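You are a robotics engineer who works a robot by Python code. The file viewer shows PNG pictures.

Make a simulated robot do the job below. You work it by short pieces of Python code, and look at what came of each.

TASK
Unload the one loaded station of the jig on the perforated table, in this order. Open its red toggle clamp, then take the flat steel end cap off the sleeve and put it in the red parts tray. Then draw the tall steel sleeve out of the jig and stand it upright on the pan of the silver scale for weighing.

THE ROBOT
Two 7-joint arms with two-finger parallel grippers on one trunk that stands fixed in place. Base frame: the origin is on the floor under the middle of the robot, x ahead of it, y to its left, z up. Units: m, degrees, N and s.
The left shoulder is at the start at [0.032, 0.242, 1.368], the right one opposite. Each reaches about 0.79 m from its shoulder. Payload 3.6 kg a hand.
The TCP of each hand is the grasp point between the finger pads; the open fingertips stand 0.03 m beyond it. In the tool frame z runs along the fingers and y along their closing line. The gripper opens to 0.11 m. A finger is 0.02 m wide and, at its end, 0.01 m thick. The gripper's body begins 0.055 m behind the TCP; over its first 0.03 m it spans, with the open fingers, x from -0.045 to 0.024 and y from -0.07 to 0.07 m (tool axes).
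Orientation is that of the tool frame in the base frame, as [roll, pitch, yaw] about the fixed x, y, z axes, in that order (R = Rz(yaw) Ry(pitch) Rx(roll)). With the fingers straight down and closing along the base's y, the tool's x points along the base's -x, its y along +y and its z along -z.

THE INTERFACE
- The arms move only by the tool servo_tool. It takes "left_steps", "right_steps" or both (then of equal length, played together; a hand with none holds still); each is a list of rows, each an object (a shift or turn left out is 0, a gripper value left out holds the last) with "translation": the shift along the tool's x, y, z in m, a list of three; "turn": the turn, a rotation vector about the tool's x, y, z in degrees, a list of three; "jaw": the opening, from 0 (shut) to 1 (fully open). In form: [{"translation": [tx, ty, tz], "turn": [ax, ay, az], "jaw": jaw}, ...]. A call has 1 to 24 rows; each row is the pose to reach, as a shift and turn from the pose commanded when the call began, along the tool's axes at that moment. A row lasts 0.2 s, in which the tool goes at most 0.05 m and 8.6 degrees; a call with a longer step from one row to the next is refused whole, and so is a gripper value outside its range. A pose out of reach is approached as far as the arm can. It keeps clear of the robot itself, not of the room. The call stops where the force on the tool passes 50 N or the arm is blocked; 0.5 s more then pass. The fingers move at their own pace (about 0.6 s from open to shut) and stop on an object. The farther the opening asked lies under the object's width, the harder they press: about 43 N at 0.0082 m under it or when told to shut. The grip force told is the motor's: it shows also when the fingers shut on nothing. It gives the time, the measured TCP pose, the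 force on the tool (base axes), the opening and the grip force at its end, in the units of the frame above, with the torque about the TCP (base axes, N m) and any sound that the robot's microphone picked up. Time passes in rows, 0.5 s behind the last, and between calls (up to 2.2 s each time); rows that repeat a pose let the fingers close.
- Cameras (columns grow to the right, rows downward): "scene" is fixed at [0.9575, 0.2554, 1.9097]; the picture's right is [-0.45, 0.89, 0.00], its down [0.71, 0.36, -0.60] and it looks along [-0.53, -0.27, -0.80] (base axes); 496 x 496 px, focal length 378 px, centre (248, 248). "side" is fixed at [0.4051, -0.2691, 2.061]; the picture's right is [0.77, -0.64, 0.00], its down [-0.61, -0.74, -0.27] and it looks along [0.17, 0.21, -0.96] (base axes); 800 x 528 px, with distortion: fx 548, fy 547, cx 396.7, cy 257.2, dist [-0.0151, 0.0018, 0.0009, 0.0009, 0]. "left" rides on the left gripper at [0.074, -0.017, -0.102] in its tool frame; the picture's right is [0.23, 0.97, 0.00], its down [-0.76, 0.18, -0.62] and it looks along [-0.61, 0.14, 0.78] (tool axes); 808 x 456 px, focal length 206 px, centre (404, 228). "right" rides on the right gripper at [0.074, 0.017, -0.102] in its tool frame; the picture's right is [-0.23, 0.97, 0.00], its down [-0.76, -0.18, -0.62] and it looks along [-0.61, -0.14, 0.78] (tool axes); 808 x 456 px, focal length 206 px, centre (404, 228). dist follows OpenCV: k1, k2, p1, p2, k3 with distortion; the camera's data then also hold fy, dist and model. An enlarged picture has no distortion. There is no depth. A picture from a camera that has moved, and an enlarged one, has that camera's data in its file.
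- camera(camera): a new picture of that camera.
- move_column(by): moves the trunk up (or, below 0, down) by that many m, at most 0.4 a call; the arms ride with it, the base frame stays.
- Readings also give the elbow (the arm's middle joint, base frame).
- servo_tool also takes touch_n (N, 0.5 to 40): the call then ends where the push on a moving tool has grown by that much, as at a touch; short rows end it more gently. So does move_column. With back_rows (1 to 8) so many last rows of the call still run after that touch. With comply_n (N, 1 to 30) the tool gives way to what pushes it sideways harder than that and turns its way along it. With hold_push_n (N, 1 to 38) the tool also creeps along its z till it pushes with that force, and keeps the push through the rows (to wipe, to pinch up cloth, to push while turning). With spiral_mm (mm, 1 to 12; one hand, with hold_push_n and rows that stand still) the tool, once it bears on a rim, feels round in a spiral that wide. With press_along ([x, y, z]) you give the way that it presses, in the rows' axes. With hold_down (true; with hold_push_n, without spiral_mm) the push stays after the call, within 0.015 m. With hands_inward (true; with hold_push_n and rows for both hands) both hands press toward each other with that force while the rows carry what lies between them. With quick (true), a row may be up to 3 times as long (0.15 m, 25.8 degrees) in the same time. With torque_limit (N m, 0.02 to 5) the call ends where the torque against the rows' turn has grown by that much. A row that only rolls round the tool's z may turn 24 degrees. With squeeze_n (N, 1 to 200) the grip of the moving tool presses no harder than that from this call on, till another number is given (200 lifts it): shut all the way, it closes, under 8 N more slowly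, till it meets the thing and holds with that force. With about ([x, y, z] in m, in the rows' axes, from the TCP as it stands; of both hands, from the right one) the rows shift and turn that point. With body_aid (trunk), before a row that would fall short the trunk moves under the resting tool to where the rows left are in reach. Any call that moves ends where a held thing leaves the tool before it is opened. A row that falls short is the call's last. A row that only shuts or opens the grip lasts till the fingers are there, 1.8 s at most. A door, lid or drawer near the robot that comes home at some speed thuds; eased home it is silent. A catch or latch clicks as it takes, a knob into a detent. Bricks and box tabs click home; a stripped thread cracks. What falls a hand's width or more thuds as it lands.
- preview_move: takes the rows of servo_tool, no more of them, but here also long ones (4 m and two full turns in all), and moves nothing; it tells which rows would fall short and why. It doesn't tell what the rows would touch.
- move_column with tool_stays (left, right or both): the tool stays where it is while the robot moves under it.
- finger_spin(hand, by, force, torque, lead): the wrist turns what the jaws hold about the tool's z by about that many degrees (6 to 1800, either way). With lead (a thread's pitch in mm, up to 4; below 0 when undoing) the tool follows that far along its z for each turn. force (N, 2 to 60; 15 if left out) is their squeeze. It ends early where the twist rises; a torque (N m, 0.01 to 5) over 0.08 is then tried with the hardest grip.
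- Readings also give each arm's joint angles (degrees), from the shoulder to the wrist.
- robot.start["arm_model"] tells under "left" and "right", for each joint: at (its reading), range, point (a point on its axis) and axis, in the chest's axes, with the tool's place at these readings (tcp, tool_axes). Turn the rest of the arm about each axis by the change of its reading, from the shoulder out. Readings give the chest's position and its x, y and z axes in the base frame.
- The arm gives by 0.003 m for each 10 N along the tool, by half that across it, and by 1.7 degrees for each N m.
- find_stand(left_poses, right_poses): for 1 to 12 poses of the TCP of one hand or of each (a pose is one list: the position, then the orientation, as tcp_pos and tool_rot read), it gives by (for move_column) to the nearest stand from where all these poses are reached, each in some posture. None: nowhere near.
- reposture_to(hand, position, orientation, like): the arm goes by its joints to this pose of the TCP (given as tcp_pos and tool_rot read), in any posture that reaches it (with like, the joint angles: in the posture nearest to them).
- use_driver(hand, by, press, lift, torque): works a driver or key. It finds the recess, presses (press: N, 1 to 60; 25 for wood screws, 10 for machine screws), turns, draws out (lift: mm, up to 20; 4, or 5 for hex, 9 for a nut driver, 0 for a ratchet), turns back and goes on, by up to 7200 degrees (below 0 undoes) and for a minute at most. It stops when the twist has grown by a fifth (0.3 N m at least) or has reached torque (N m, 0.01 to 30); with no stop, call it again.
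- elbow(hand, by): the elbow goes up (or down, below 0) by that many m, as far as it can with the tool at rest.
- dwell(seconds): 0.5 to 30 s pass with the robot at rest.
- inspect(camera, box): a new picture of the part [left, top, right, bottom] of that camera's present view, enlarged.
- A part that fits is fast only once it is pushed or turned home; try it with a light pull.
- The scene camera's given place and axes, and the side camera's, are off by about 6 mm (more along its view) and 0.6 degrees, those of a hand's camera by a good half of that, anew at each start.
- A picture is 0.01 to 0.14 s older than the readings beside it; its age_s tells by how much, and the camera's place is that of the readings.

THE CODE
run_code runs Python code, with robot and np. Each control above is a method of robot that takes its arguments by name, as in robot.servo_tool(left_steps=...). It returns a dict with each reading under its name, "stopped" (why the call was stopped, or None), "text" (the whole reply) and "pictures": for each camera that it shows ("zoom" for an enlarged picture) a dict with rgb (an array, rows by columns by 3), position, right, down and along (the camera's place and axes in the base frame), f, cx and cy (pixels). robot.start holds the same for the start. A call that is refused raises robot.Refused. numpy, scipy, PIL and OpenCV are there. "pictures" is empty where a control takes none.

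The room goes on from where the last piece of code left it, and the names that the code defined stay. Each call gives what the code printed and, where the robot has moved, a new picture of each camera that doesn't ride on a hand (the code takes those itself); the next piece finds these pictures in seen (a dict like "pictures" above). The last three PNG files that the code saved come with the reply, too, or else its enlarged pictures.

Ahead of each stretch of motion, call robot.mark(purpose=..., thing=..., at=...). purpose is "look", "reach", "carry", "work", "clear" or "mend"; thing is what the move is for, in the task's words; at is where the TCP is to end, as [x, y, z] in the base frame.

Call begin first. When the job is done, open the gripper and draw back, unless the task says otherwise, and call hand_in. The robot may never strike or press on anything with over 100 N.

Request:
begin()

```text
The code runs in /workdir/runs/start0.
clock: 0.0
left_tcp_pos: [0.4125, 0.009, 1.3989]
left_tool_rot: [-180.0, 0.0, -179.9]
left_wrist_force: [-0.1, 0.0, -0.3]
left_wrist_torque: [-0.03, -0.01, 0.0]
left_grip_width: 0.1097
left_grasp_force: 0.0
left_joint angles: [131.9, 9.4, -103.9, 80.4, -86.6, 111.4, -149.7]
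left_elbow: [0.2767, 0.2662, 1.5642]
right_tcp_pos: [0.4114, -0.3748, 1.3982]
right_tool_rot: [179.9, 0.2, -180.0]
right_wrist_force: [-1.0, 0.4, 0.4]
right_wrist_torque: [-0.02, 0.02, -0.02]
right_grip_width: 0.1098
right_grasp_force: 0.1
right_joint angles: [143.2, 58.3, -119.3, 92.7, 163.9, -131.7, 79.1]
right_elbow: [0.1609, -0.4931, 1.5053]
trunk travel left (down, up): [-0.482, 0.281]
chest position: [0.0129, -0.0003, 1.3683]
chest axes: [[0.9994, 0.0, -0.0341], [0.0, 1.0, 0.0002], [0.0341, -0.0002, 0.9994]]
at 0 s; pictures: scene, side
```

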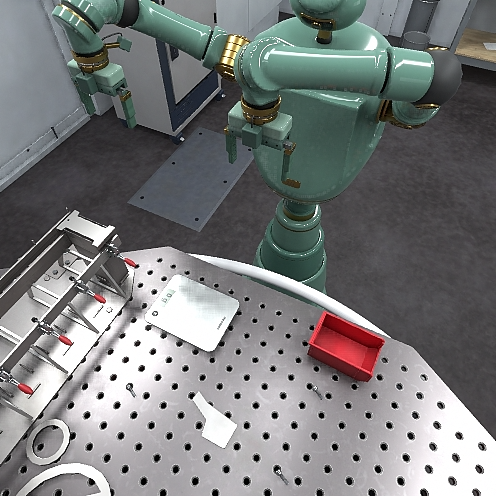

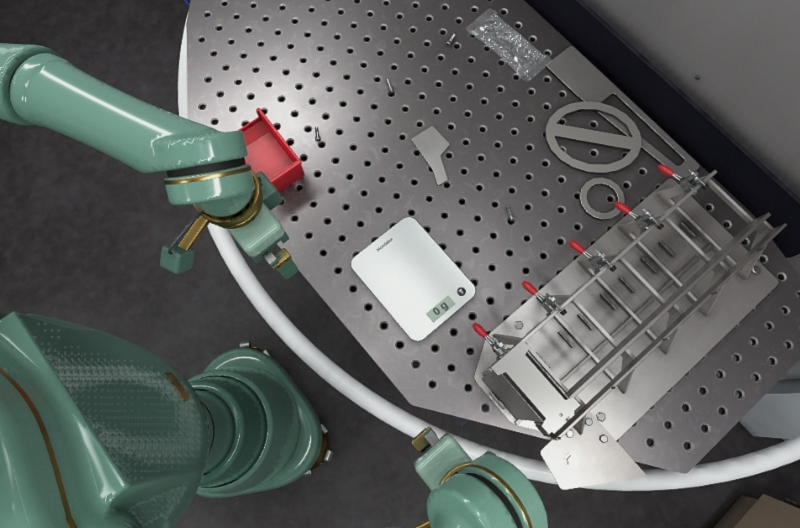

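```python
from PIL import Image
print(robot.start.keys())
print(robot.start['arm_model'])
def sv(p,n):
    Image.fromarray(p['rgb']).save(n)
r=robot.inspect(camera='side',box=[450,270,650,470]); sv(r['pictures']['zoom'],'a.png'); print({k:v for k,v in r['pictures']['zoom'].items() if k!='rgb'}, r['pictures']['zoom']['rgb'].shape)
r=robot.inspect(camera='scene',box=[20,190,160,330]); sv(r['pictures']['zoom'],'b.png')
r=robot.inspect(camera='side',box=[520,130,800,400]); sv(r['pictures']['zoom'],'c.png')
```

```text
dict_keys(['stopped', 'text', 'clock', 'left_tcp_pos', 'left_tool_rot', 'left_wrist_force', 'left_wrist_torque', 'left_grip_width', 'left_grasp_force', 'left_joint angles', 'left_elbow', 'right_tcp_pos', 'right_tool_rot', 'right_wrist_force', 'right_wrist_torque', 'right_grip_width', 'right_grasp_force', 'right_joint angles', 'right_elbow', 'trunk travel left (down, up)', 'chest position', 'chest axes', 'pictures', 'arm_model'])
{'left': {'at': [131.88, 9.43, -103.93, 80.41, -86.62, 111.41, -149.66], 'range': [[-66.0, 170.0], [-23.0, 147.0], [-147.0, 147.0], [2.0, 144.0], [-164.0, 164.0], [-164.0, 164.0], [-172.0, 172.0]], 'point': [[0.0194, 0.1739, 0.0002], [0.0194, 0.2419, 0.0002], [0.0882, 0.2573, 0.0619], [0.2567, 0.2652, 0.2036], [0.3131, 0.19, 0.2264], [0.3909, 0.0105, 0.2338], [0.3929, 0.0105, 0.1789]], 'axis': [[0.0, -1.0, 0.0002], [-0.6679, 0.0001, 0.7443], [-0.7342, -0.1639, -0.6588], [0.6188, 0.2374, -0.7488], [-0.3976, 0.9168, -0.0379], [0.4183, 0.7483, 0.5148], [-0.0351, 0.0005, 0.9994]], 'slides': [False, False, False, False, False, False, False], 'tcp': [0.3976, 0.0104, 0.044], 'tool_axes': [[-0.9994, -0.0016, -0.0351], [-0.0016, 1.0, -0.0005], [0.0351, -0.0005, -0.9994]]}, 'right': {'at': [143.16, 58.25, -119.34, 92.71, 163.86, -131.68, 79.08],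 'range': [[-66.0, 170.0], [-23.0, 147.0], [-147.0, 147.0], [2.0, 144.0], [-164.0, 164.0], [-164.0, 164.0], [-172.0, 172.0]], 'point': [[0.0194, -0.1734, 0.0003], [0.0194, -0.2415, 0.0003], [0.0489, -0.3211, 0.0397], [0.1422, -0.4934, 0.1405], [0.2282, -0.4716, 0.1789], [0.3889, -0.374, 0.2337], [0.391, -0.374, 0.1787]], 'axis': [[0.0, -1.0, 0.0002], [0.8006, -0.0001, -0.5993], [0.3153, -0.8503, 0.4214], [-0.4481, 0.258, 0.8559], [0.8207, 0.4984, 0.2795], [0.8686, -0.1645, -0.4675], [0.0379, -0.0005, -0.9993]], 'slides': [False, False, False, False, False, False, False], 'tcp': [0.3961, -0.3741, 0.0438], 'tool_axes': [[-0.9993, 0.0003, -0.0379], [0.0003, 1.0, -0.0005], [0.0379, -0.0005, -0.9993]]}}
{'position': array([ 0.4051, -0.2691,  2.061 ]), 'right': array([ 0.7699, -0.6381,  0.    ]), 'down': array([-0.6148, -0.7418, -0.2678]), 'along': array([ 0.1709,  0.2062, -0.9635]), 'f': 1430.1, 'cx': -1.1, 'cy': -33.3, 'age_s': 0.05} (525, 800, 3)
at 0 s; pictures: a.png, b.png, c.png
```

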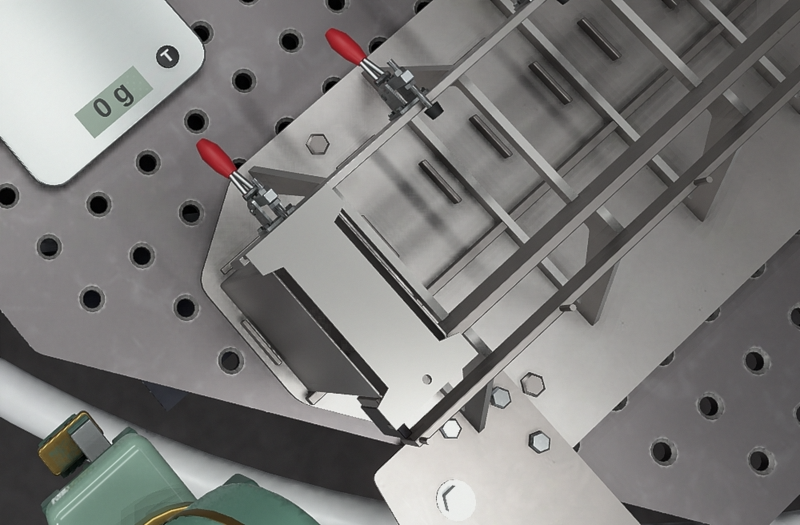

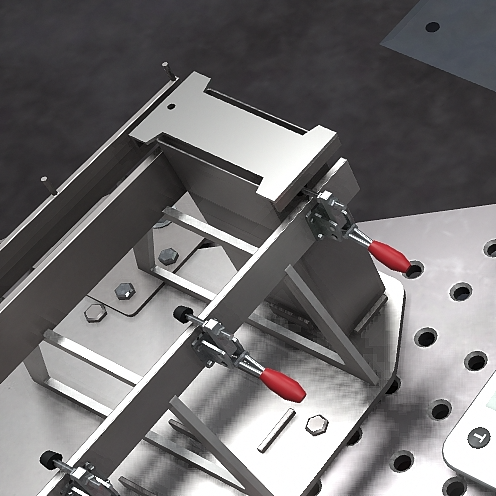

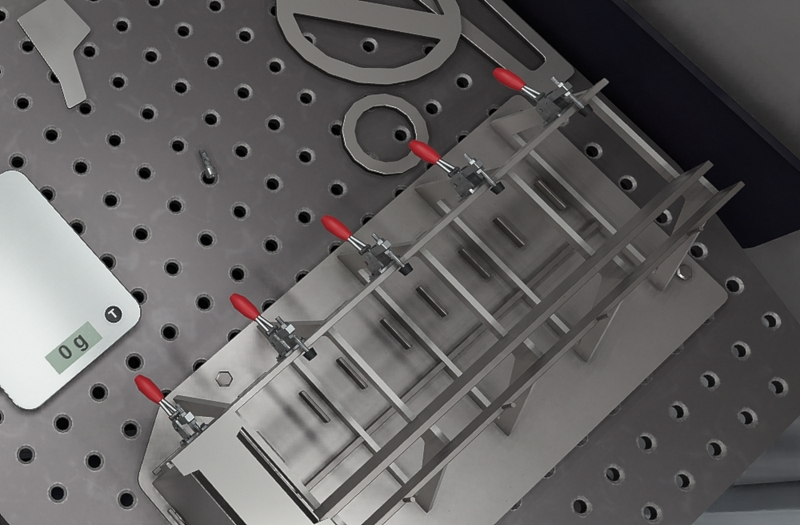

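```python
P={}
def zoom(cam,box,n):
    r=robot.inspect(camera=cam,box=box); p=r['pictures']['zoom']; sv(p,n); P[n]=p; return p
zoom('side',[462,312,542,372],'a.png')
zoom('scene',[85,225,145,285],'b.png')
zoom('scene',[45,200,135,290],'c.png')
for n in P: print({k:v for k,v in P[n].items() if k!='rgb'})
```

```text
{'position': array([ 0.4051, -0.2691,  2.061 ]), 'right': array([ 0.7699, -0.6381,  0.    ]), 'down': array([-0.6148, -0.7418, -0.2678]), 'along': array([ 0.1709,  0.2062, -0.9635]), 'f': 4782.9, 'cx': -519.2, 'cy': -479.3, 'age_s': 0.05}
{'position': array([0.9575, 0.2554, 1.9097]), 'right': array([-0.4534,  0.8913,  0.    ]), 'down': array([ 0.7146,  0.3635, -0.5977]), 'along': array([-0.5327, -0.271 , -0.8017]), 'f': 3123.5, 'cx': 1347.5, 'cy': 190.1, 'age_s': 0.023}
{'position': array([0.9575, 0.2554, 1.9097]), 'right': array([-0.4534,  0.8913,  0.    ]), 'down': array([ 0.7146,  0.3635, -0.5977]), 'along': array([-0.5327, -0.271 , -0.8017]), 'f': 2082.3, 'cx': 1118.8, 'cy': 264.5, 'age_s': 0.023}
at 0 s; pictures: a.png, b.png, c.png
```

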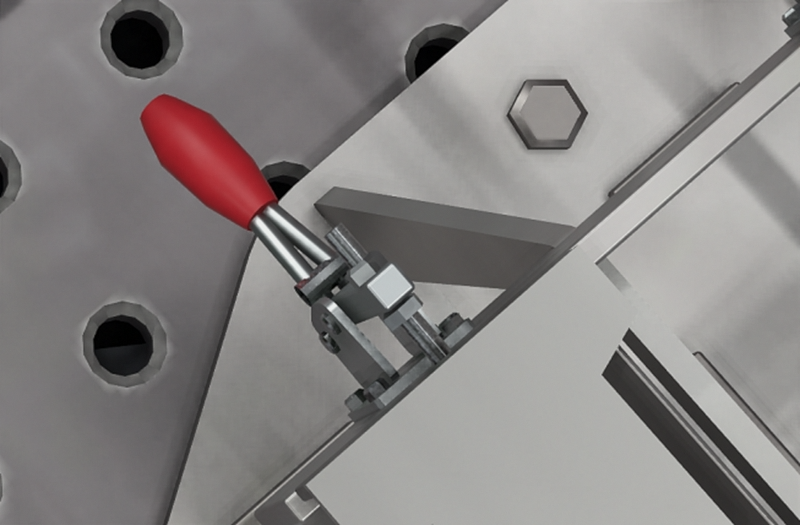

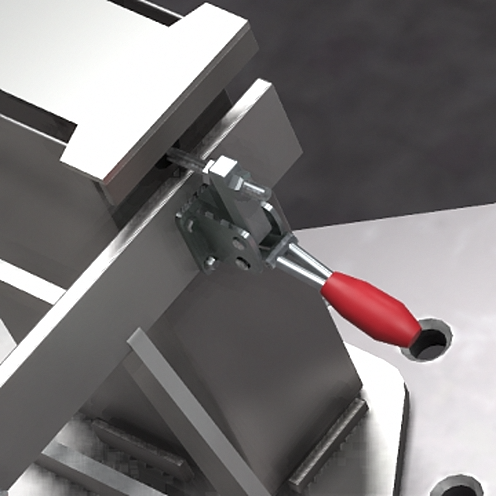

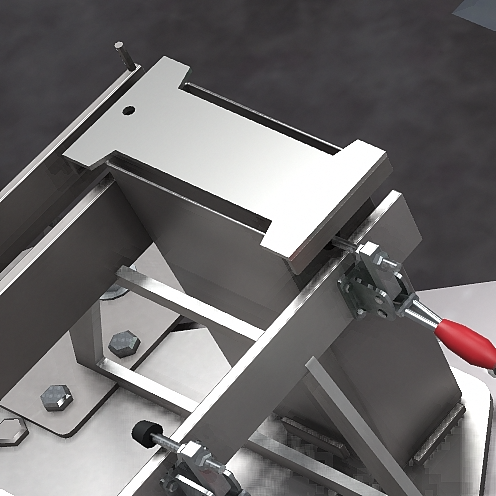

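```python
np.set_printoptions(precision=4,suppress=True)
def ray(p,u,v):
    d=np.array(p['along'])+np.array(p['right'])*(u-p['cx'])/p['f']+np.array(p['down'])*(v-p['cy'])/p.get('fy',p['f'])
    return np.array(p['position']),d/np.linalg.norm(d)
def tri(*obs):
    A=np.zeros((3,3));b=np.zeros(3);R=[]
    for p,u,v in obs:
        o,d=ray(p,u,v);M=np.eye(3)-np.outer(d,d);A+=M;b+=M@o;R.append((o,M))
    x=np.linalg.solve(A,b)
    return x,np.array([np.linalg.norm(M@(x-o)) for o,M in R])
def onz(p,u,v,z):
    o,d=ray(p,u,v);return o+d*(z-o[2])/d[2]
def proj(p,x):
    d=np.array(x)-p['position'];z=d@p['along']
    return np.array([p['cx']+p['f']*(d@p['right'])/z,p['cy']+p.get('fy',p['f'])*(d@p['down'])/z])
A,B,C=P['a.png'],P['b.png'],P['c.png']
print('tip',tri((A,152,103),(B,417,338)))
print('red base',tri((A,264,216),(B,329,286)))
print('block',tri((A,390,287),(B,222,165)))
print('cap corner',tri((A,579,246),(B,103,181)))
print('cap notch',tri((A,596,265),(B,60,160)))
zoom('side',[470,340,580,450],'d.png')
zoom('side',[330,200,490,360],'e.png')
zoom('scene',[130,255,260,385],'f.png')
```

```text
tip (array([ 0.603 , -0.2458,  1.1052]), array([0.0028, 0.0028]))
red base (array([ 0.6034, -0.2768,  1.1135]), array([0.0028, 0.0028]))
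block (array([ 0.6031, -0.3015,  1.1606]), array([0.003, 0.003]))
cap corner (array([ 0.6313, -0.3174,  1.1763]), array([0.0026, 0.0026]))
cap notch (array([ 0.6322, -0.324 ,  1.1845]), array([0.0064, 0.0064]))
at 0 s; pictures: d.png, e.png, f.png
```

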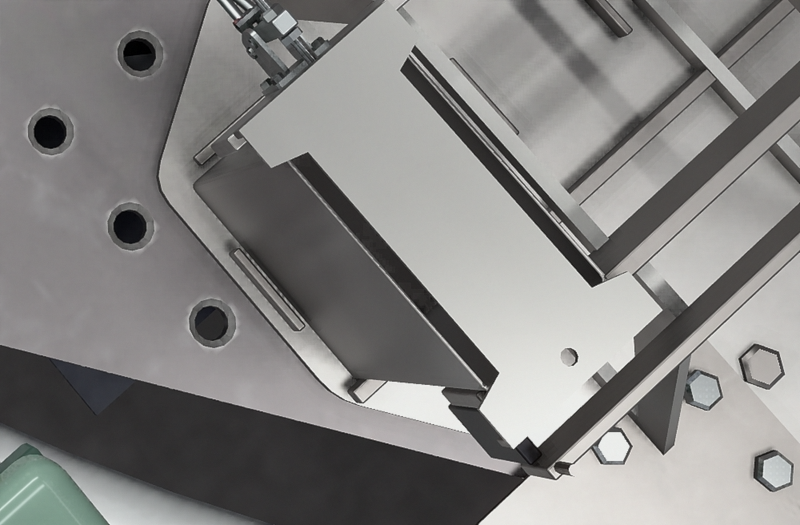

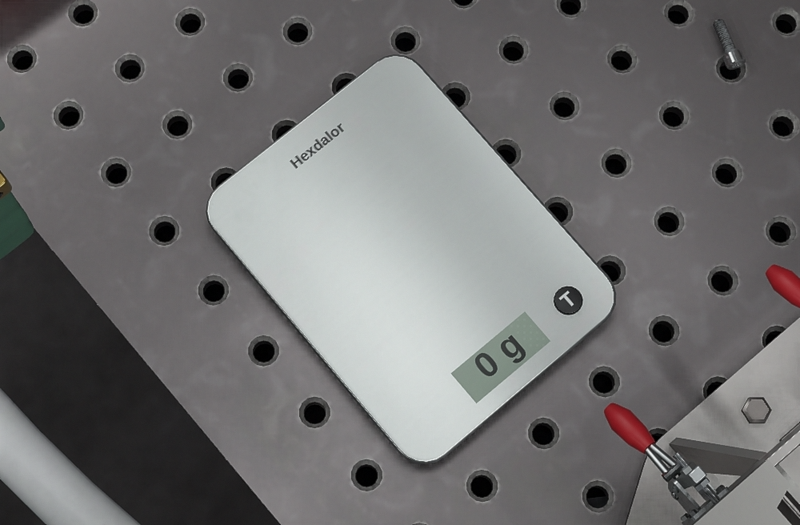

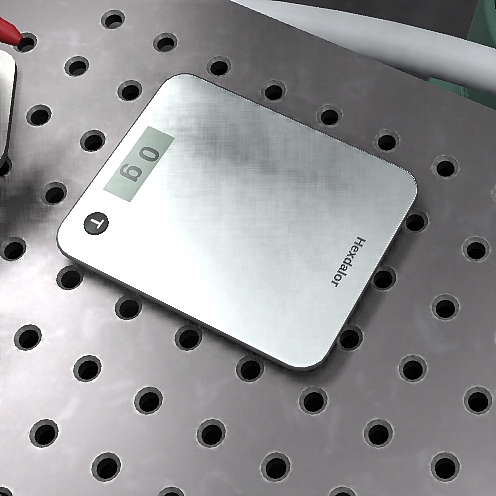

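```python
D,E,F=P['d.png'],P['e.png'],P['f.png']
print('T',tri((E,568,300),(F,96,223)))
print('disp',tri((E,526,313),(F,103,187)),tri((E,452,374),(F,148,126)),tri((E,550,340),(F,129,205)),tri((E,475,402),(F,174,136)))
print('hole',tri((D,569,356),(C,128,110)))
for nm,a,b in [('c1',(392,1),(292,259)),('c2',(416,46),(271,222)),('c3',(603,289),(108,160))]:
    print(nm,tri((D,*a),(C,*b)))
for c in ['right','left']:
    r=robot.camera(camera=c); p=r['pictures'][c]; sv(p,c+'0.png'); P[c+'0']=p
    print({k:v for k,v in p.items() if k!='rgb'})
```

```text
T (array([ 0.6519, -0.1784,  0.9857]), array([0.0028, 0.0028]))
disp (array([ 0.6282, -0.1752,  1.0063]), array([0.0103, 0.0103])) (array([ 0.5709, -0.1755,  1.0044]), array([0.0112, 0.0112])) (array([ 0.6263, -0.1826,  0.9618]), array([0.0051, 0.0051])) (array([ 0.5647, -0.1828,  0.9671]), array([0.0048, 0.0048]))
hole (array([ 0.5979, -0.44  ,  1.1773]), array([0.0032, 0.0032]))
c1 (array([ 0.6315, -0.3176,  1.1758]), array([0.0013, 0.0013]))
c2 (array([ 0.6244, -0.3326,  1.1853]), array([0.0005, 0.0005]))
c3 (array([ 0.6225, -0.4327,  1.1714]), array([0.0028, 0.0028]))
{'position': array([ 0.3371, -0.3562,  1.5006]), 'right': array([ 0.2282,  0.9736, -0.0007]), 'down': array([ 0.7589, -0.1774,  0.6265]), 'along': array([ 0.6098, -0.1435, -0.7795]), 'f': 206.0, 'cx': 404.0, 'cy': 228.0, 'age_s': 0.044}
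{'position': array([ 0.3383, -0.0082,  1.5   ]), 'right': array([-0.2282,  0.9736, -0.0008]), 'down': array([0.7609, 0.1789, 0.6237]), 'along': array([ 0.6074,  0.1417, -0.7817]), 'f': 206.0, 'cx': 404.0, 'cy': 228.0, 'age_s': 0.036}
at 0 s; pictures: right0.png, left0.png
```

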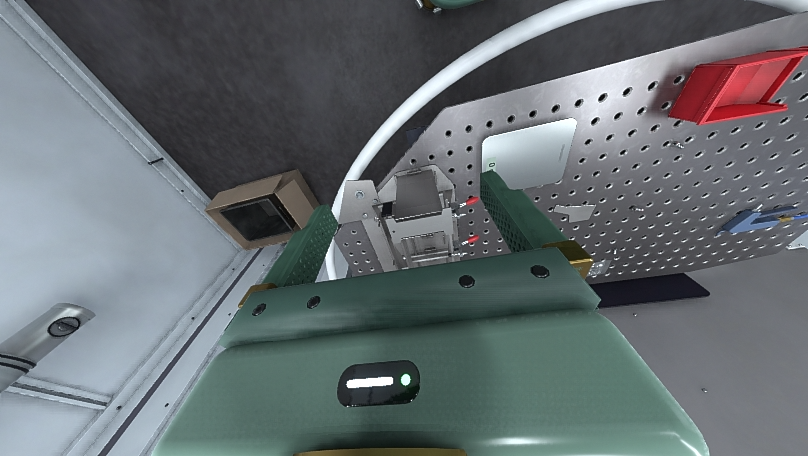

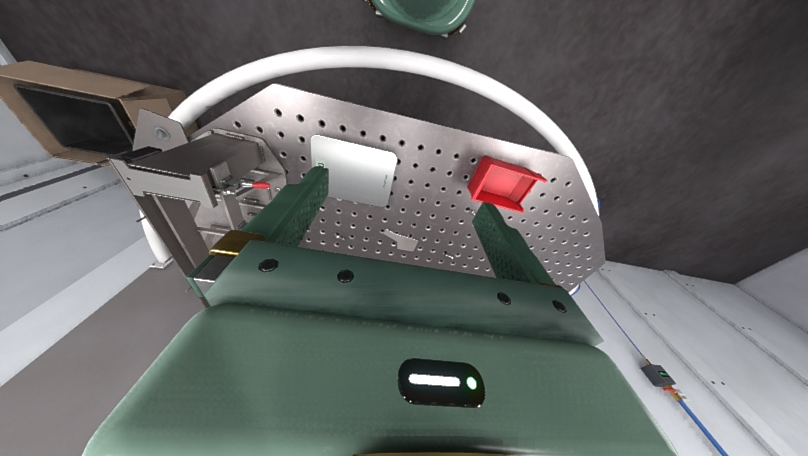

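```python
G=zoom('right',[365,160,495,250],'g.png')
H=zoom('left',[110,115,290,225],'h.png')
I=zoom('left',[195,160,285,215],'i.png')
```

```text
at 0 s; pictures: g.png, h.png, i.png
```

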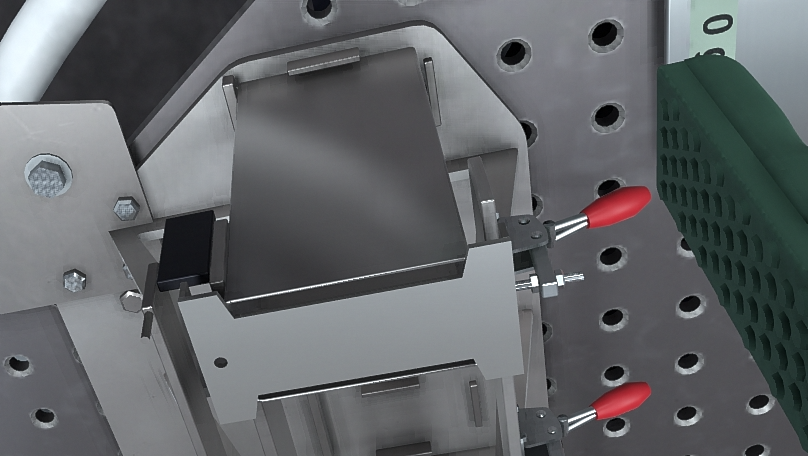

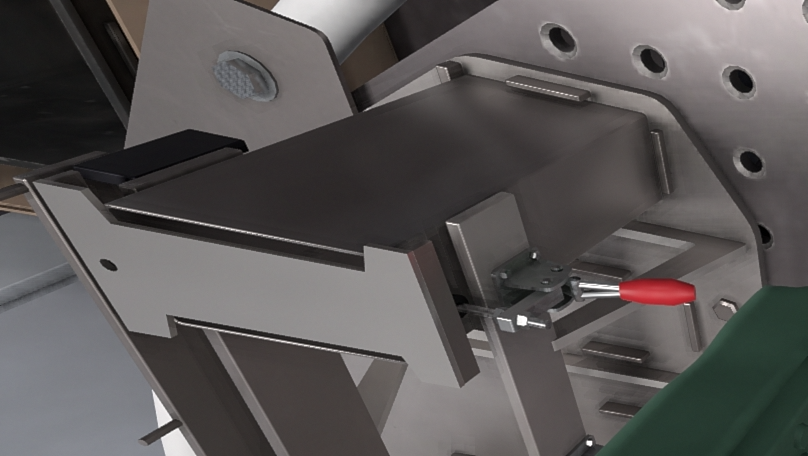

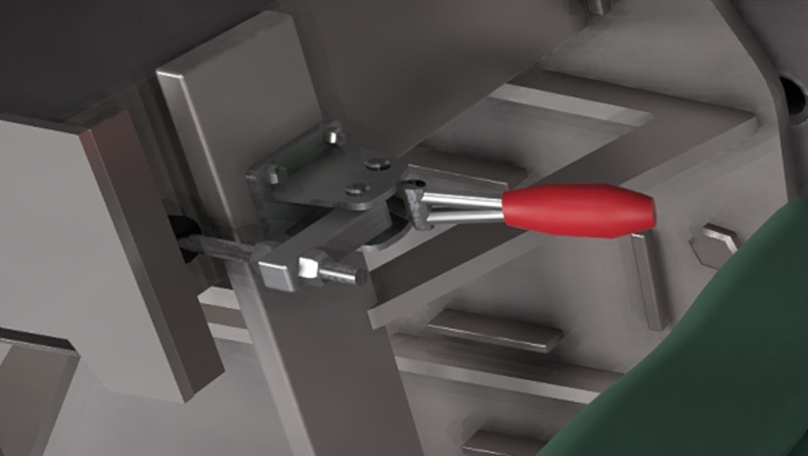

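```python
J=zoom('right',[425,180,485,225],'j.png')
K=zoom('right',[380,185,440,250],'k.png')
L=zoom('left',[110,135,180,200],'l.png')
```

```text
at 0 s; pictures: j.png, k.png, l.png
```

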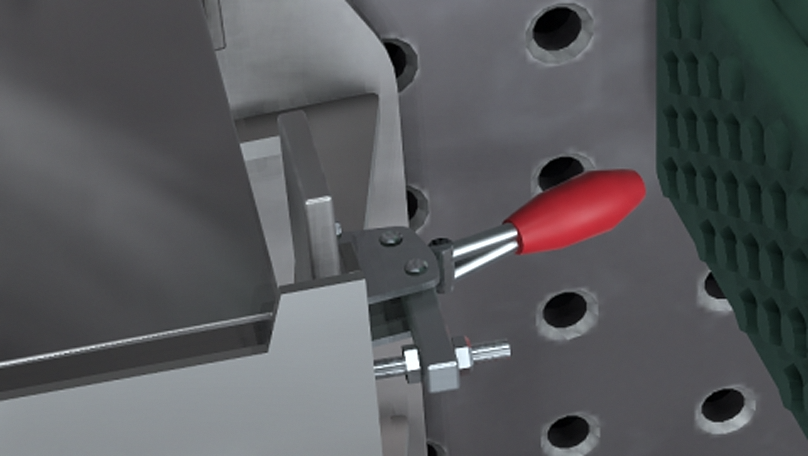

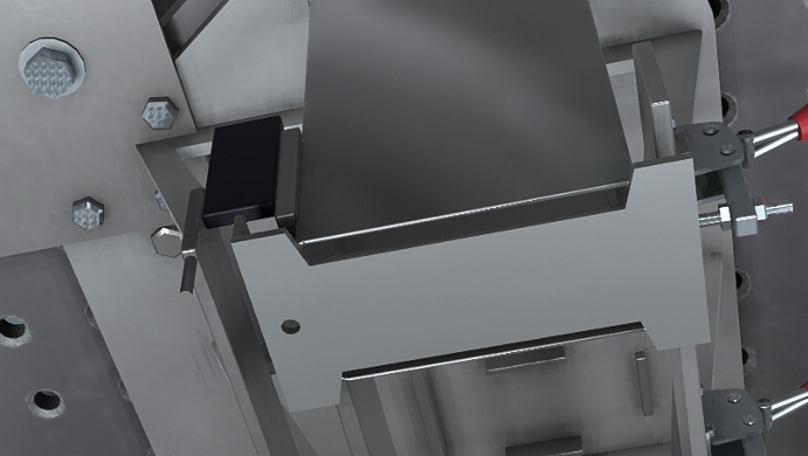

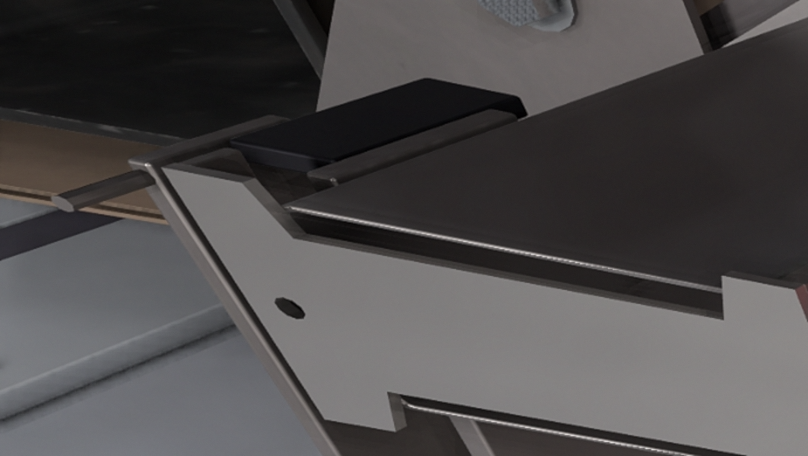

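```python
from scipy.optimize import least_squares
from scipy.spatial.transform import Rotation as Rot
for p,n in [(A,'side'),(D,'side'),(E,'side'),(B,'scene'),(C,'scene'),(F,'scene'),(G,'r0'),(J,'r0'),(K,'r0'),(H,'l0'),(I,'l0'),(L,'l0')]: p['cam']=n
P['right0']['cam']='r0';P['left0']['cam']='l0'
OBS={
'fp':[(A,579,246),(B,103,181),(K,709,342),(I,185,402)],
'np':[(A,307,484),(B,249,23),(J,365,278),(I,80,133)],
'np_lobe':[(D,272,167),(C,359,139),(J,281,294),(L,723,276)],
'np_notch':[(D,308,152),(C,333,155),(J,269,352),(L,723,319)],
'fp_notch':[(A,603,373),(B,78,125),(K,643,322),(H,403,357)],
'fp_lobe':[(B,60,160),(K,657,350)],
'hole':[(D,569,356),(C,128,110),(K,290,326),(L,289,307)],
'nm_notch':[(D,498,373),(C,179,86),(K,309,265),(L,296,237)],
'nm_lobe':[(D,479,408),(C,190,68),(K,286,233),(L,246,182)],
'nm':[(D,513,449),(C,165,55),(K,231,242),(L,162,166)],
'fm_notch':[(D,591,287),(K,342,372),(L,388,393)],
'fm_lobe':[(D,627,272),(K,337,405),(L,395,432)],
'fm':[(C,63,152),(K,289,412),(L,325,419)],
'tip':[(A,152,103),(B,417,338),(J,640,183),(I,655,212)],
'redbase':[(A,264,216),(B,329,286),(J,512,237),(I,503,208)],
'block':[(A,390,287),(B,222,165),(J,443,377),(I,278,276)],
'pin1':[(J,391,237),(I,376,164)],
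'pin2':[(J,416,266),(I,357,188)],
'T':[(E,568,300),(F,96,223)],
'hex':[(A,547,114),(I,716,249)],
'h1':[(D,211,322),(G,318,6),(H,559,38)],
'h2':[(D,130,226),(G,513,53),(H,650,60)],
'h3':[(D,49,131),(G,606,35),(H,739,80)],
'h4':[(D,139,53),(G,609,116),(H,749,161)],
}
def corr(p,c):
    R=Rot.from_rotvec(c[3:]).as_matrix()
    q=dict(p);q['position']=np.array(p['position'])+c[:3]
    for k in ['right','down','along']: q[k]=R@np.array(p[k])
    return q
def bundle(OBS,cams,sig):
    names=list(OBS)
    X0=np.array([tri(*OBS[n])[0] for n in names])
    def res(v,rep=False):
        cs={c:v[6*i:6*i+6] for i,c in enumerate(cams)};X=v[6*len(cams):].reshape(-1,3);r=[]
        for n,x in zip(names,X):
            rr=[]
            for p,u,w in OBS[n]:
                e=(proj(corr(p,cs[p['cam']]),x)-[u,w]);r+=list(e/2.0);rr.append(np.round(np.linalg.norm(e),1))
            if rep: print(n,x,rr)
        for c in cams: r+=list(cs[c][:3]/sig[c][0])+list(cs[c][3:]/np.radians(sig[c][1]))
        return np.array(r)
    s=least_squares(res,np.r_[np.zeros(6*len(cams)),X0.ravel()],loss='soft_l1',x_scale=0.01)
    res(s.x,True)
    return {c:s.x[6*i:6*i+6] for i,c in enumerate(cams)},dict(zip(names,s.x[6*len(cams):].reshape(-1,3)))
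sig={'side':(.005,.45),'scene':(.005,.45),'r0':(.003,.3),'l0':(.003,.3)}
CS,X=bundle(OBS,list(sig),sig)
for c in CS: print(c,CS[c][:3],np.degrees(CS[c][3:]))
```

```text
fp [ 0.6355 -0.3164  1.167 ] [np.float64(0.7), np.float64(1.8), np.float64(0.9), np.float64(0.8)]
np [ 0.5675 -0.316   1.1665] [np.float64(0.5), np.float64(0.4), np.float64(1.3), np.float64(1.6)]
np_lobe [ 0.5675 -0.3319  1.167 ] [np.float64(0.5), np.float64(1.3), np.float64(0.1), np.float64(0.5)]
np_notch [ 0.58   -0.3359  1.1676] [np.float64(0.7), np.float64(1.0), np.float64(0.8), np.float64(0.9)]
fp_notch [ 0.6227 -0.3359  1.1676] [np.float64(1.2), np.float64(0.5), np.float64(1.4), np.float64(0.2)]
fp_lobe [ 0.6351 -0.3324  1.1671] [np.float64(0.3), np.float64(0.4)]
hole [ 0.6011 -0.4396  1.1673] [np.float64(1.1), np.float64(1.2), np.float64(0.4), np.float64(0.7)]
nm_notch [ 0.58   -0.4282  1.1668] [np.float64(0.8), np.float64(1.6), np.float64(0.8), np.float64(0.8)]
nm_lobe [ 0.5675 -0.4323  1.1664] [np.float64(0.5), np.float64(1.0), np.float64(1.3), np.float64(0.9)]
nm [ 0.567  -0.4485  1.1668] [np.float64(0.6), np.float64(0.2), np.float64(0.5), np.float64(0.0)]
fm_notch [ 0.6224 -0.4283  1.1676] [np.float64(0.6), np.float64(0.8), np.float64(0.9)]
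fm_lobe [ 0.6351 -0.4326  1.1678] [np.float64(1.5), np.float64(1.6), np.float64(0.9)]
fm [ 0.6349 -0.4484  1.1677] [np.float64(1.1), np.float64(1.0), np.float64(0.8)]
tip [ 0.6071 -0.2445  1.0935] [np.float64(5.0), np.float64(0.6), np.float64(3.0), np.float64(1.1)]
redbase [ 0.6076 -0.2753  1.1038] [np.float64(1.3), np.float64(1.9), np.float64(1.2), np.float64(3.9)]
block [ 0.6073 -0.3     1.15  ] [np.float64(0.5), np.float64(2.2), np.float64(0.5), np.float64(1.6)]
pin1 [ 0.5999 -0.3023  1.1067] [np.float64(1.7), np.float64(2.1)]
pin2 [ 0.5999 -0.2992  1.1192] [np.float64(0.6), np.float64(0.7)]
T [ 0.6574 -0.1758  0.9744] [np.float64(0.3), np.float64(0.4)]
hex [ 0.7016 -0.2999  0.9671] [np.float64(0.5), np.float64(0.7)]
h1 [ 0.5443 -0.3776  0.9509] [np.float64(2.7), np.float64(3.9), np.float64(1.1)]
h2 [ 0.5447 -0.3253  0.9582] [np.float64(3.4), np.float64(111.7), np.float64(3.3)]
h3 [ 0.5442 -0.2749  0.9606] [np.float64(4.0), np.float64(109.7), np.float64(4.4)]
h4 [ 0.5939 -0.2751  0.9615] [np.float64(3.3), np.float64(101.2), np.float64(5.4)]
side [ 0.0027 -0.0019 -0.0032] [ 0.133  -0.1287 -0.1219]
scene [ 0.0021  0.0017 -0.0006] [ 0.2919 -0.344  -0.2248]
r0 [-0.0022  0.0006  0.0031] [-0.046   0.2021  0.3014]
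l0 [ 0.0002 -0.0005 -0.0011] [-0.045  -0.1879 -0.0248]
at 0 s; pictures: none, as the robot has not moved
```

```python
OBS['h2']=[(D,130,226),(H,650,60)]
OBS['h3']=[(D,49,131),(G,513,53),(H,739,80)]
OBS['h4']=[(D,139,53),(H,749,161)]
OBS['sl_top_nm']=[(D,485,389),(K,300,244),(L,288,207)]
OBS['sl_bot_np']=[(D,195,185),(G,414,47),(H,645,113)]
OBS['railtop']=[(D,199,163),(J,306,200),(I,157,72)]
CS,X=bundle(OBS,list(sig),sig)
for c in CS: print(c,CS[c][:3],np.degrees(CS[c][3:]))
M=zoom('scene',[295,300,395,390],'m.png');M['cam']='scene'
N=zoom('left',[455,145,560,220],'n.png');N['cam']='l0'
O=zoom('side',[225,100,325,200],'o.png');O['cam']='side'
```

```text
fp [ 0.6356 -0.3168  1.1661] [np.float64(0.6), np.float64(1.6), np.float64(1.2), np.float64(0.7)]
np [ 0.5675 -0.3165  1.1656] [np.float64(0.4), np.float64(0.6), np.float64(1.1), np.float64(1.6)]
np_lobe [ 0.5675 -0.3324  1.166 ] [np.float64(0.6), np.float64(1.1), np.float64(0.2), np.float64(0.4)]
np_notch [ 0.58   -0.3364  1.1667] [np.float64(0.6), np.float64(1.0), np.float64(0.7), np.float64(0.9)]
fp_notch [ 0.6229 -0.3364  1.1666] [np.float64(1.1), np.float64(0.5), np.float64(1.3), np.float64(0.3)]
fp_lobe [ 0.6353 -0.3328  1.1662] [np.float64(0.4), np.float64(0.5)]
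hole [ 0.6012 -0.4403  1.1662] [np.float64(1.4), np.float64(1.0), np.float64(0.8), np.float64(0.9)]
nm_notch [ 0.58   -0.4288  1.1658] [np.float64(0.5), np.float64(1.5), np.float64(0.3), np.float64(0.6)]
nm_lobe [ 0.5675 -0.4329  1.1654] [np.float64(0.3), np.float64(1.0), np.float64(1.3), np.float64(1.0)]
nm [ 0.567  -0.4491  1.1658] [np.float64(0.7), np.float64(0.2), np.float64(1.0), np.float64(0.2)]
fm_notch [ 0.6226 -0.4289  1.1665] [np.float64(0.3), np.float64(0.8), np.float64(0.7)]
fm_lobe [ 0.6353 -0.4333  1.1667] [np.float64(1.2), np.float64(1.5), np.float64(0.6)]
fm [ 0.635  -0.449   1.1666] [np.float64(1.0), np.float64(0.9), np.float64(0.7)]
tip [ 0.6073 -0.2449  1.0924] [np.float64(2.9), np.float64(0.9), np.float64(1.6), np.float64(0.5)]
redbase [ 0.6076 -0.2759  1.103 ] [np.float64(0.6), np.float64(2.6), np.float64(0.1), np.float64(2.2)]
block [ 0.6074 -0.3005  1.149 ] [np.float64(0.7), np.float64(2.2), np.float64(0.6), np.float64(2.0)]
pin1 [ 0.6    -0.3026  1.1057] [np.float64(1.0), np.float64(1.1)]
pin2 [ 0.6    -0.2996  1.1182] [np.float64(0.1), np.float64(0.1)]
T [ 0.6574 -0.1769  0.972 ] [np.float64(0.1), np.float64(0.1)]
hex [ 0.7024 -0.3013  0.9634] [np.float64(0.4), np.float64(0.5)]
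h1 [ 0.5446 -0.3788  0.9485] [np.float64(1.4), np.float64(1.3), np.float64(0.4)]
h2 [ 0.5447 -0.3283  0.95  ] [np.float64(0.0), np.float64(0.0)]
h3 [ 0.5443 -0.277   0.9546] [np.float64(2.2), np.float64(85.6), np.float64(2.8)]
h4 [ 0.5945 -0.2779  0.9511] [np.float64(0.6), np.float64(0.8)]
sl_top_nm [ 0.574  -0.4303  1.1626] [np.float64(1.1), np.float64(0.9), np.float64(0.3)]
sl_bot_np [ 0.5751 -0.3328  0.9575] [np.float64(0.8), np.float64(0.7), np.float64(0.7)]
railtop [ 0.5675 -0.3226  1.1347] [np.float64(39.3), np.float64(0.7), np.float64(2.8)]
side [ 0.0036  0.002  -0.0034] [-0.1468 -0.0679 -0.117 ]
scene [ 0.0022  0.0017 -0.0007] [ 0.29   -0.3751 -0.2326]
r0 [-0.0035 -0.0005  0.0014] [ 0.0586 -0.0072  0.2877]
l0 [ 0.0005 -0.0008  0.    ] [ 0.0464 -0.0285 -0.0121]
at 0 s; pictures: m.png, n.png, o.png
```

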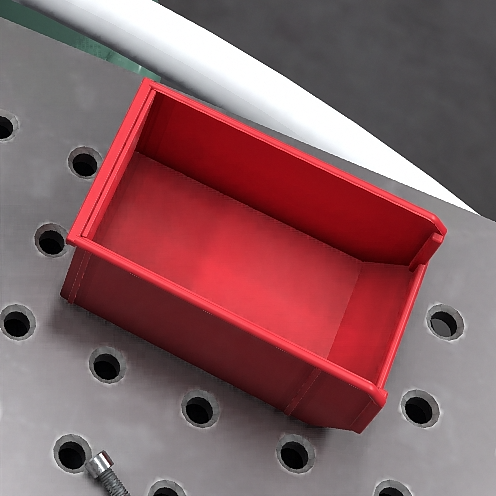

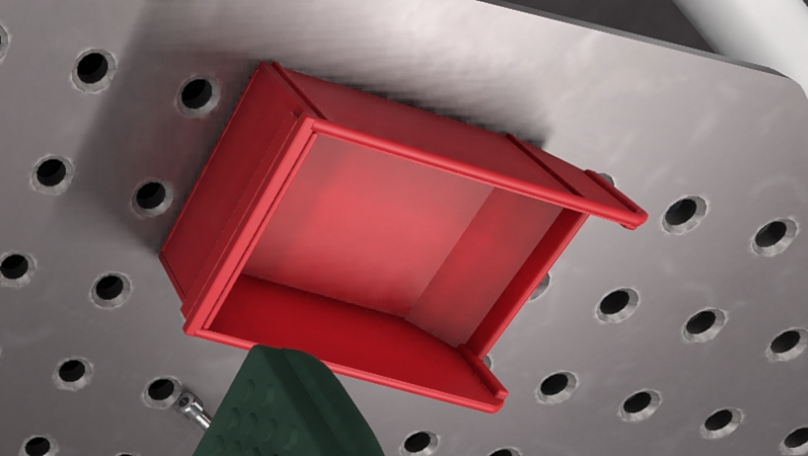

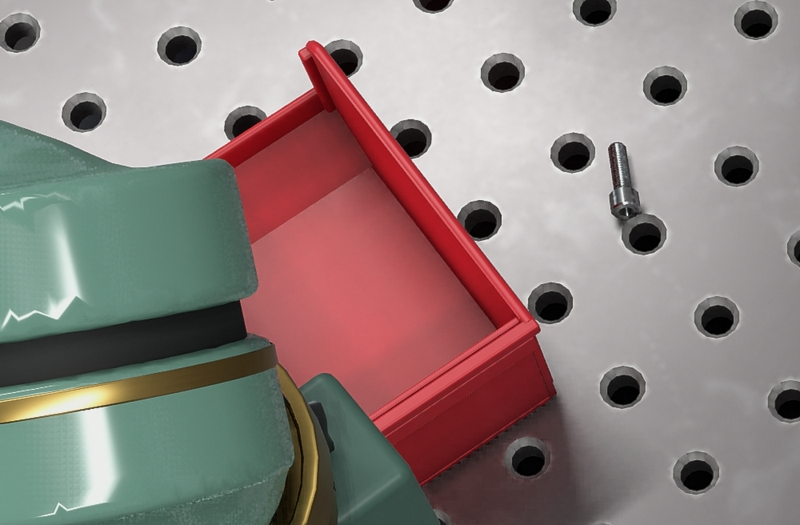

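```python
OBS['h3']=[(D,49,131),(H,739,80)]
OBS['h2']=[(D,130,226),(H,650,60),(G,513,53)] 
OBS['h3']=[(D,49,131),(H,739,80),(G,606,35)]
OBS['h2']=[(D,130,226),(H,650,60)]
OBS['h3']=[(D,49,131),(H,739,80)]
OBS['railtop']=[(J,306,200),(I,157,72)]
OBS['t_fm']=[(M,68,241),(N,186,332),(O,540,330)]
OBS['t_nm']=[(M,146,79),(N,307,118)]
OBS['t_fp']=[(M,385,400),(N,499,410),(O,311,42)]
OBS['t_np']=[(M,445,230),(N,646,218)]
OBS['t_floor_fp']=[(N,406,317),(O,371,168)]
OBS['t_bot_fm']=[(M,61,296),(N,161,256),(O,555,396)]
OBS['th1']=[(M,71,453),(N,161,389),(O,644,235)]
OBS['th2']=[(M,50,238),(N,150,195),(O,527,457)]
CS,X=bundle(OBS,list(sig),sig)
for c in CS: print(c,CS[c][:3],np.degrees(CS[c][3:]))
def cc(p): return corr(p,CS[p['cam']])
zt=X['t_floor_fp'][2]
print('floor',onz(cc(M),362,262,zt),onz(cc(M),135,152,zt),onz(cc(N),243,274,zt))
zs=X['T'][2]
for uv in [(398,50),(622,298),(425,468),(200,208),(526,313),(452,374),(550,340),(475,402),(316,146)]: print(uv,onz(cc(E),*uv,zs))
for uv in [(180,66),(50,250),(314,374),(424,182)]: print(uv,onz(cc(F),*uv,zs))
zc=1.1626
for nm,p,uv in [('sl top far -y',K,(345,378)),('sl top far +y',K,(643,326)),('sl top near +y',K,(629,183)),('sl top near -y',K,(300,244))]: print(nm,onz(cc(p),*uv,zc))
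for nm,p,uv in [('bot nm',G,(240,80)),('bot np',G,(414,47)),('bot fp',B,(268,488)),('bot np',B,(362,392))]: print(nm,onz(cc(p),*uv,0.957))
```

```text
fp [ 0.6355 -0.3169  1.166 ] [np.float64(0.5), np.float64(1.5), np.float64(1.4), np.float64(0.5)]
np [ 0.5674 -0.3166  1.1656] [np.float64(0.3), np.float64(0.6), np.float64(0.9), np.float64(1.7)]
np_lobe [ 0.5674 -0.3325  1.1661] [np.float64(0.5), np.float64(1.0), np.float64(0.2), np.float64(0.3)]
np_notch [ 0.5799 -0.3365  1.1667] [np.float64(0.5), np.float64(1.0), np.float64(0.6), np.float64(0.9)]
fp_notch [ 0.6228 -0.3365  1.1666] [np.float64(1.0), np.float64(0.3), np.float64(1.2), np.float64(0.4)]
fp_lobe [ 0.6352 -0.333   1.1661] [np.float64(0.4), np.float64(0.4)]
hole [ 0.6011 -0.4403  1.1663] [np.float64(1.2), np.float64(1.1), np.float64(0.9), np.float64(0.8)]
nm_notch [ 0.5799 -0.4288  1.1659] [np.float64(0.6), np.float64(1.6), np.float64(0.3), np.float64(0.6)]
nm_lobe [ 0.5674 -0.4329  1.1655] [np.float64(0.3), np.float64(1.1), np.float64(1.4), np.float64(0.9)]
nm [ 0.5669 -0.4491  1.1659] [np.float64(0.8), np.float64(0.2), np.float64(1.1), np.float64(0.2)]
fm_notch [ 0.6225 -0.4289  1.1665] [np.float64(0.4), np.float64(0.8), np.float64(0.9)]
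fm_lobe [ 0.6353 -0.4333  1.1666] [np.float64(1.3), np.float64(1.4), np.float64(0.8)]
fm [ 0.635  -0.449   1.1666] [np.float64(0.9), np.float64(1.0), np.float64(0.8)]
tip [ 0.6073 -0.2451  1.0922] [np.float64(2.3), np.float64(0.9), np.float64(1.1), np.float64(0.4)]
redbase [ 0.6076 -0.2761  1.1029] [np.float64(0.7), np.float64(2.8), np.float64(0.3), np.float64(1.7)]
block [ 0.6073 -0.3006  1.149 ] [np.float64(0.8), np.float64(2.0), np.float64(0.9), np.float64(2.1)]
pin1 [ 0.6001 -0.3028  1.1056] [np.float64(0.7), np.float64(0.8)]
pin2 [ 0.6    -0.2998  1.1181] [np.float64(0.3), np.float64(0.3)]
T [ 0.6573 -0.1774  0.9712] [np.float64(0.3), np.float64(0.3)]
hex [ 0.7028 -0.3019  0.9619] [np.float64(0.9), np.float64(1.4)]
h1 [ 0.5447 -0.3792  0.9481] [np.float64(0.8), np.float64(0.6), np.float64(0.5)]
h2 [ 0.5448 -0.329   0.9489] [np.float64(0.0), np.float64(0.0)]
h3 [ 0.5445 -0.2784  0.9494] [np.float64(0.2), np.float64(0.2)]
h4 [ 0.5948 -0.2785  0.9496] [np.float64(0.5), np.float64(0.7)]
sl_top_nm [ 0.5739 -0.4302  1.1628] [np.float64(1.2), np.float64(1.0), np.float64(0.3)]
sl_bot_np [ 0.5752 -0.3332  0.957 ] [np.float64(0.8), np.float64(0.9), np.float64(0.9)]
railtop [ 0.5679 -0.3229  1.1345] [np.float64(1.0), np.float64(1.1)]
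t_fm [0.5726 0.2302 1.0247] [np.float64(0.2), np.float64(1.8), np.float64(1.8)]
t_nm [0.4724 0.2347 1.0267] [np.float64(0.5), np.float64(0.3)]
t_fp [0.5786 0.3912 1.0229] [np.float64(2.1), np.float64(2.9), np.float64(0.7)]
t_np [0.4808 0.396  1.0203] [np.float64(0.2), np.float64(0.1)]
t_floor_fp [0.5733 0.3679 0.9571] [np.float64(0.1), np.float64(0.1)]
t_bot_fm [0.5709 0.2362 0.9537] [np.float64(0.9), np.float64(2.0), np.float64(1.8)]
th1 [0.644  0.2701 0.9527] [np.float64(0.6), np.float64(1.7), np.float64(1.9)]
th2 [0.5441 0.2196 0.9541] [np.float64(1.3), np.float64(2.0), np.float64(3.5)]
side [ 0.0035  0.0041 -0.0044] [-0.2815 -0.081  -0.1634]
scene [ 0.0033  0.0014 -0.0002] [ 0.3116 -0.3428 -0.2849]
r0 [-0.0034 -0.0005  0.0007] [ 0.0444 -0.0467  0.2829]
l0 [ 0.0002 -0.0013  0.0006] [0.0892 0.0095 0.0408]
floor [0.484  0.3713 0.9571] [0.4787 0.2425 0.9571] [0.5699 0.2783 0.9571]
(398, 50) [0.6822 0.0145 0.9712]
(622, 298) [ 0.6839 -0.1979  0.9712]
(425, 468) [ 0.5228 -0.1995  0.9712]
(200, 208) [0.5194 0.0137 0.9712]
(526, 313) [ 0.6321 -0.167   0.9712]
(452, 374) [ 0.5724 -0.1666  0.9712]
(550, 340) [ 0.6323 -0.1891  0.9712]
(475, 402) [ 0.572  -0.1886  0.9712]
(316, 146) [ 0.6009 -0.0015  0.9712]
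(180, 66) [ 0.5179 -0.1965  0.9712]
(50, 250) [ 0.6893 -0.1941  0.9712]
(314, 374) [0.6838 0.0176 0.9712]
(424, 182) [0.5223 0.0173 0.9712]
sl top far -y [ 0.6281 -0.4295  1.1626]
sl top far +y [ 0.6278 -0.336   1.1626]
sl top near +y [ 0.5743 -0.3344  1.1626]
sl top near -y [ 0.5743 -0.4302  1.1626]
bot nm [ 0.5726 -0.4297  0.957 ]
bot np [ 0.5752 -0.3327  0.957 ]
bot fp [ 0.6239 -0.3369  0.957 ]
bot np [ 0.5765 -0.332   0.957 ]
at 0 s; pictures: none, as the robot has not moved
```

```python
def Rm(rpy): return Rot.from_euler('xyz',rpy,degrees=True).as_matrix()
def rpy(R): return Rot.from_matrix(R).as_euler('xyz',degrees=True)
def frame(z,y):
    z=np.array(z,float);z/=np.linalg.norm(z);y=np.array(y,float);y-=z*(y@z);y/=np.linalg.norm(y)
    return np.c_[np.cross(y,z),y,z]
def Rx(a): return Rot.from_euler('x',a,degrees=True).as_matrix()
def Ry(a): return Rot.from_euler('y',a,degrees=True).as_matrix()
def Rz(a): return Rot.from_euler('z',a,degrees=True).as_matrix()
def pose(p,R): return [float(v) for v in p]+[float(v) for v in rpy(R)]
Rp=frame([0,0,-1],[1,0,0]) # camera on +y side
Rn=frame([0,0,-1],[-1,0,0]) # camera on -y side
def fs(**k):
    r=robot.find_stand(**k); return r['text']
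for nm,R in [('p',Rp),('n',Rn)]:
    print(nm,'R cap',fs(right_poses=[pose([0.601,-0.382,1.193],R)]))
    print(nm,'R scale',fs(right_poses=[pose([0.601,-0.09,1.16],R)]))
    print(nm,'L cap',fs(left_poses=[pose([0.601,-0.382,1.193],R)]))
    print(nm,'L cap lobe',fs(left_poses=[pose([0.601,-0.325,1.17],Rx(-45)@R)]))
    print(nm,'L tray',fs(left_poses=[pose([0.526,0.31,0.99],R)]))
    for t in [0,20,35,50]:
        print(nm,'R tray',t,fs(right_poses=[pose([0.526,0.31-0.03*np.sin(np.radians(t)),0.995],Rx(t)@R)]))
```

```text
p R cap by: None
p R scale by: None
p L cap by: None
p L cap lobe by: None
p L tray by: -0.2
p R tray 0 by: None
p R tray 20 by: None
p R tray 35 by: None
p R tray 50 by: None
n R cap by: None
n R scale by: None
n L cap by: None
n L cap lobe by: None
n L tray by: -0.2
n R tray 0 by: None
n R tray 20 by: None
n R tray 35 by: None
n R tray 50 by: None
at 0 s; pictures: scene, side
```

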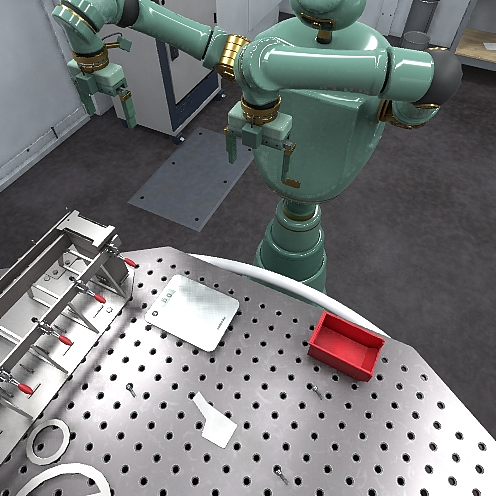

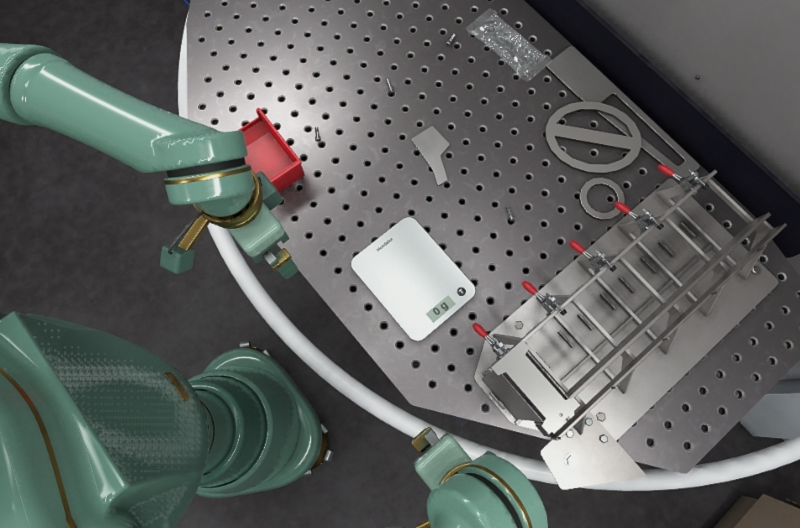

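```python
ST=robot.start
def cur(h): return np.array(ST[h+'_tcp_pos'],float),Rm(ST[h+'_tool_rot'])
def row(p0,R0,p,R,jaw=None):
    d={'translation':[float(v) for v in R0.T@(np.array(p)-p0)],'turn':[float(v) for v in np.degrees(Rot.from_matrix(R0.T@R).as_rotvec())]}
    if jaw is not None: d['jaw']=float(jaw)
    return d
def pv(h,*poses):
    p0,R0=cur(h)
    return robot.preview_move(**{h+'_steps':[row(p0,R0,p,R) for p,R in poses]})['text']
print(pv('right',([0.601,-0.382,1.193],Rp)))
print(pv('right',([0.601,-0.382,1.193],Rn)))
R0_=frame([0,0,-1],[0,1,0])
for x in [0.52,0.55,0.57,0.58,0.59,0.60]:
    print(x,[fs(right_poses=[pose([x,-0.382,1.17],R)]) for R in (Rp,Rn,R0_)])
for t in [-45,-30,-15,15,30]:
    print(t,[fs(right_poses=[pose([0.601,-0.382,1.15],Rx(t)@R)]) for R in (Rp,Rn)])
for t in [15,30,45,60,90]:
    print(t,[fs(right_poses=[pose([0.601,-0.382,1.15],Ry(-t)@R)]) for R in (Rp,Rn,R0_)])
```

```text
every row is in reach
every row is in reach
0.52 ['by: -0.1', 'by: -0.1', 'by: -0.1']
0.55 ['by: -0.1', 'by: -0.1', 'by: -0.1']
0.57 ['by: -0.1', 'by: -0.1', 'by: -0.1']
0.58 ['by: -0.1', 'by: -0.1', 'by: -0.1']
0.59 ['by: -0.1', 'by: -0.1', 'by: -0.1']
0.6 ['by: None', 'by: None', 'by: None']
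-45 ['by: -0.2', 'by: -0.2']
-30 ['by: -0.2', 'by: -0.2']
-15 ['by: -0.2', 'by: -0.2']
15 ['by: None', 'by: None']
30 ['by: None', 'by: None']
15 ['by: -0.1', 'by: -0.1', 'by: -0.1']
30 ['by: -0.1', 'by: -0.1', 'by: -0.1']
45 ['by: 0.0', 'by: 0.0', 'by: 0.0']
60 ['by: 0.0', 'by: 0.0', 'by: 0.0']
code11:19: UserWarning: Gimbal lock detected. Setting third angle to zero since it is not possible to uniquely determine all angles.
  print(t,[fs(right_poses=[pose([0.601,-0.382,1.15],Ry(-t)@R)]) for R in (Rp,Rn,R0_)])
90 ['by: 0.0', 'by: 0.0', 'by: 0.0']
at 0 s; pictures: scene, side
```

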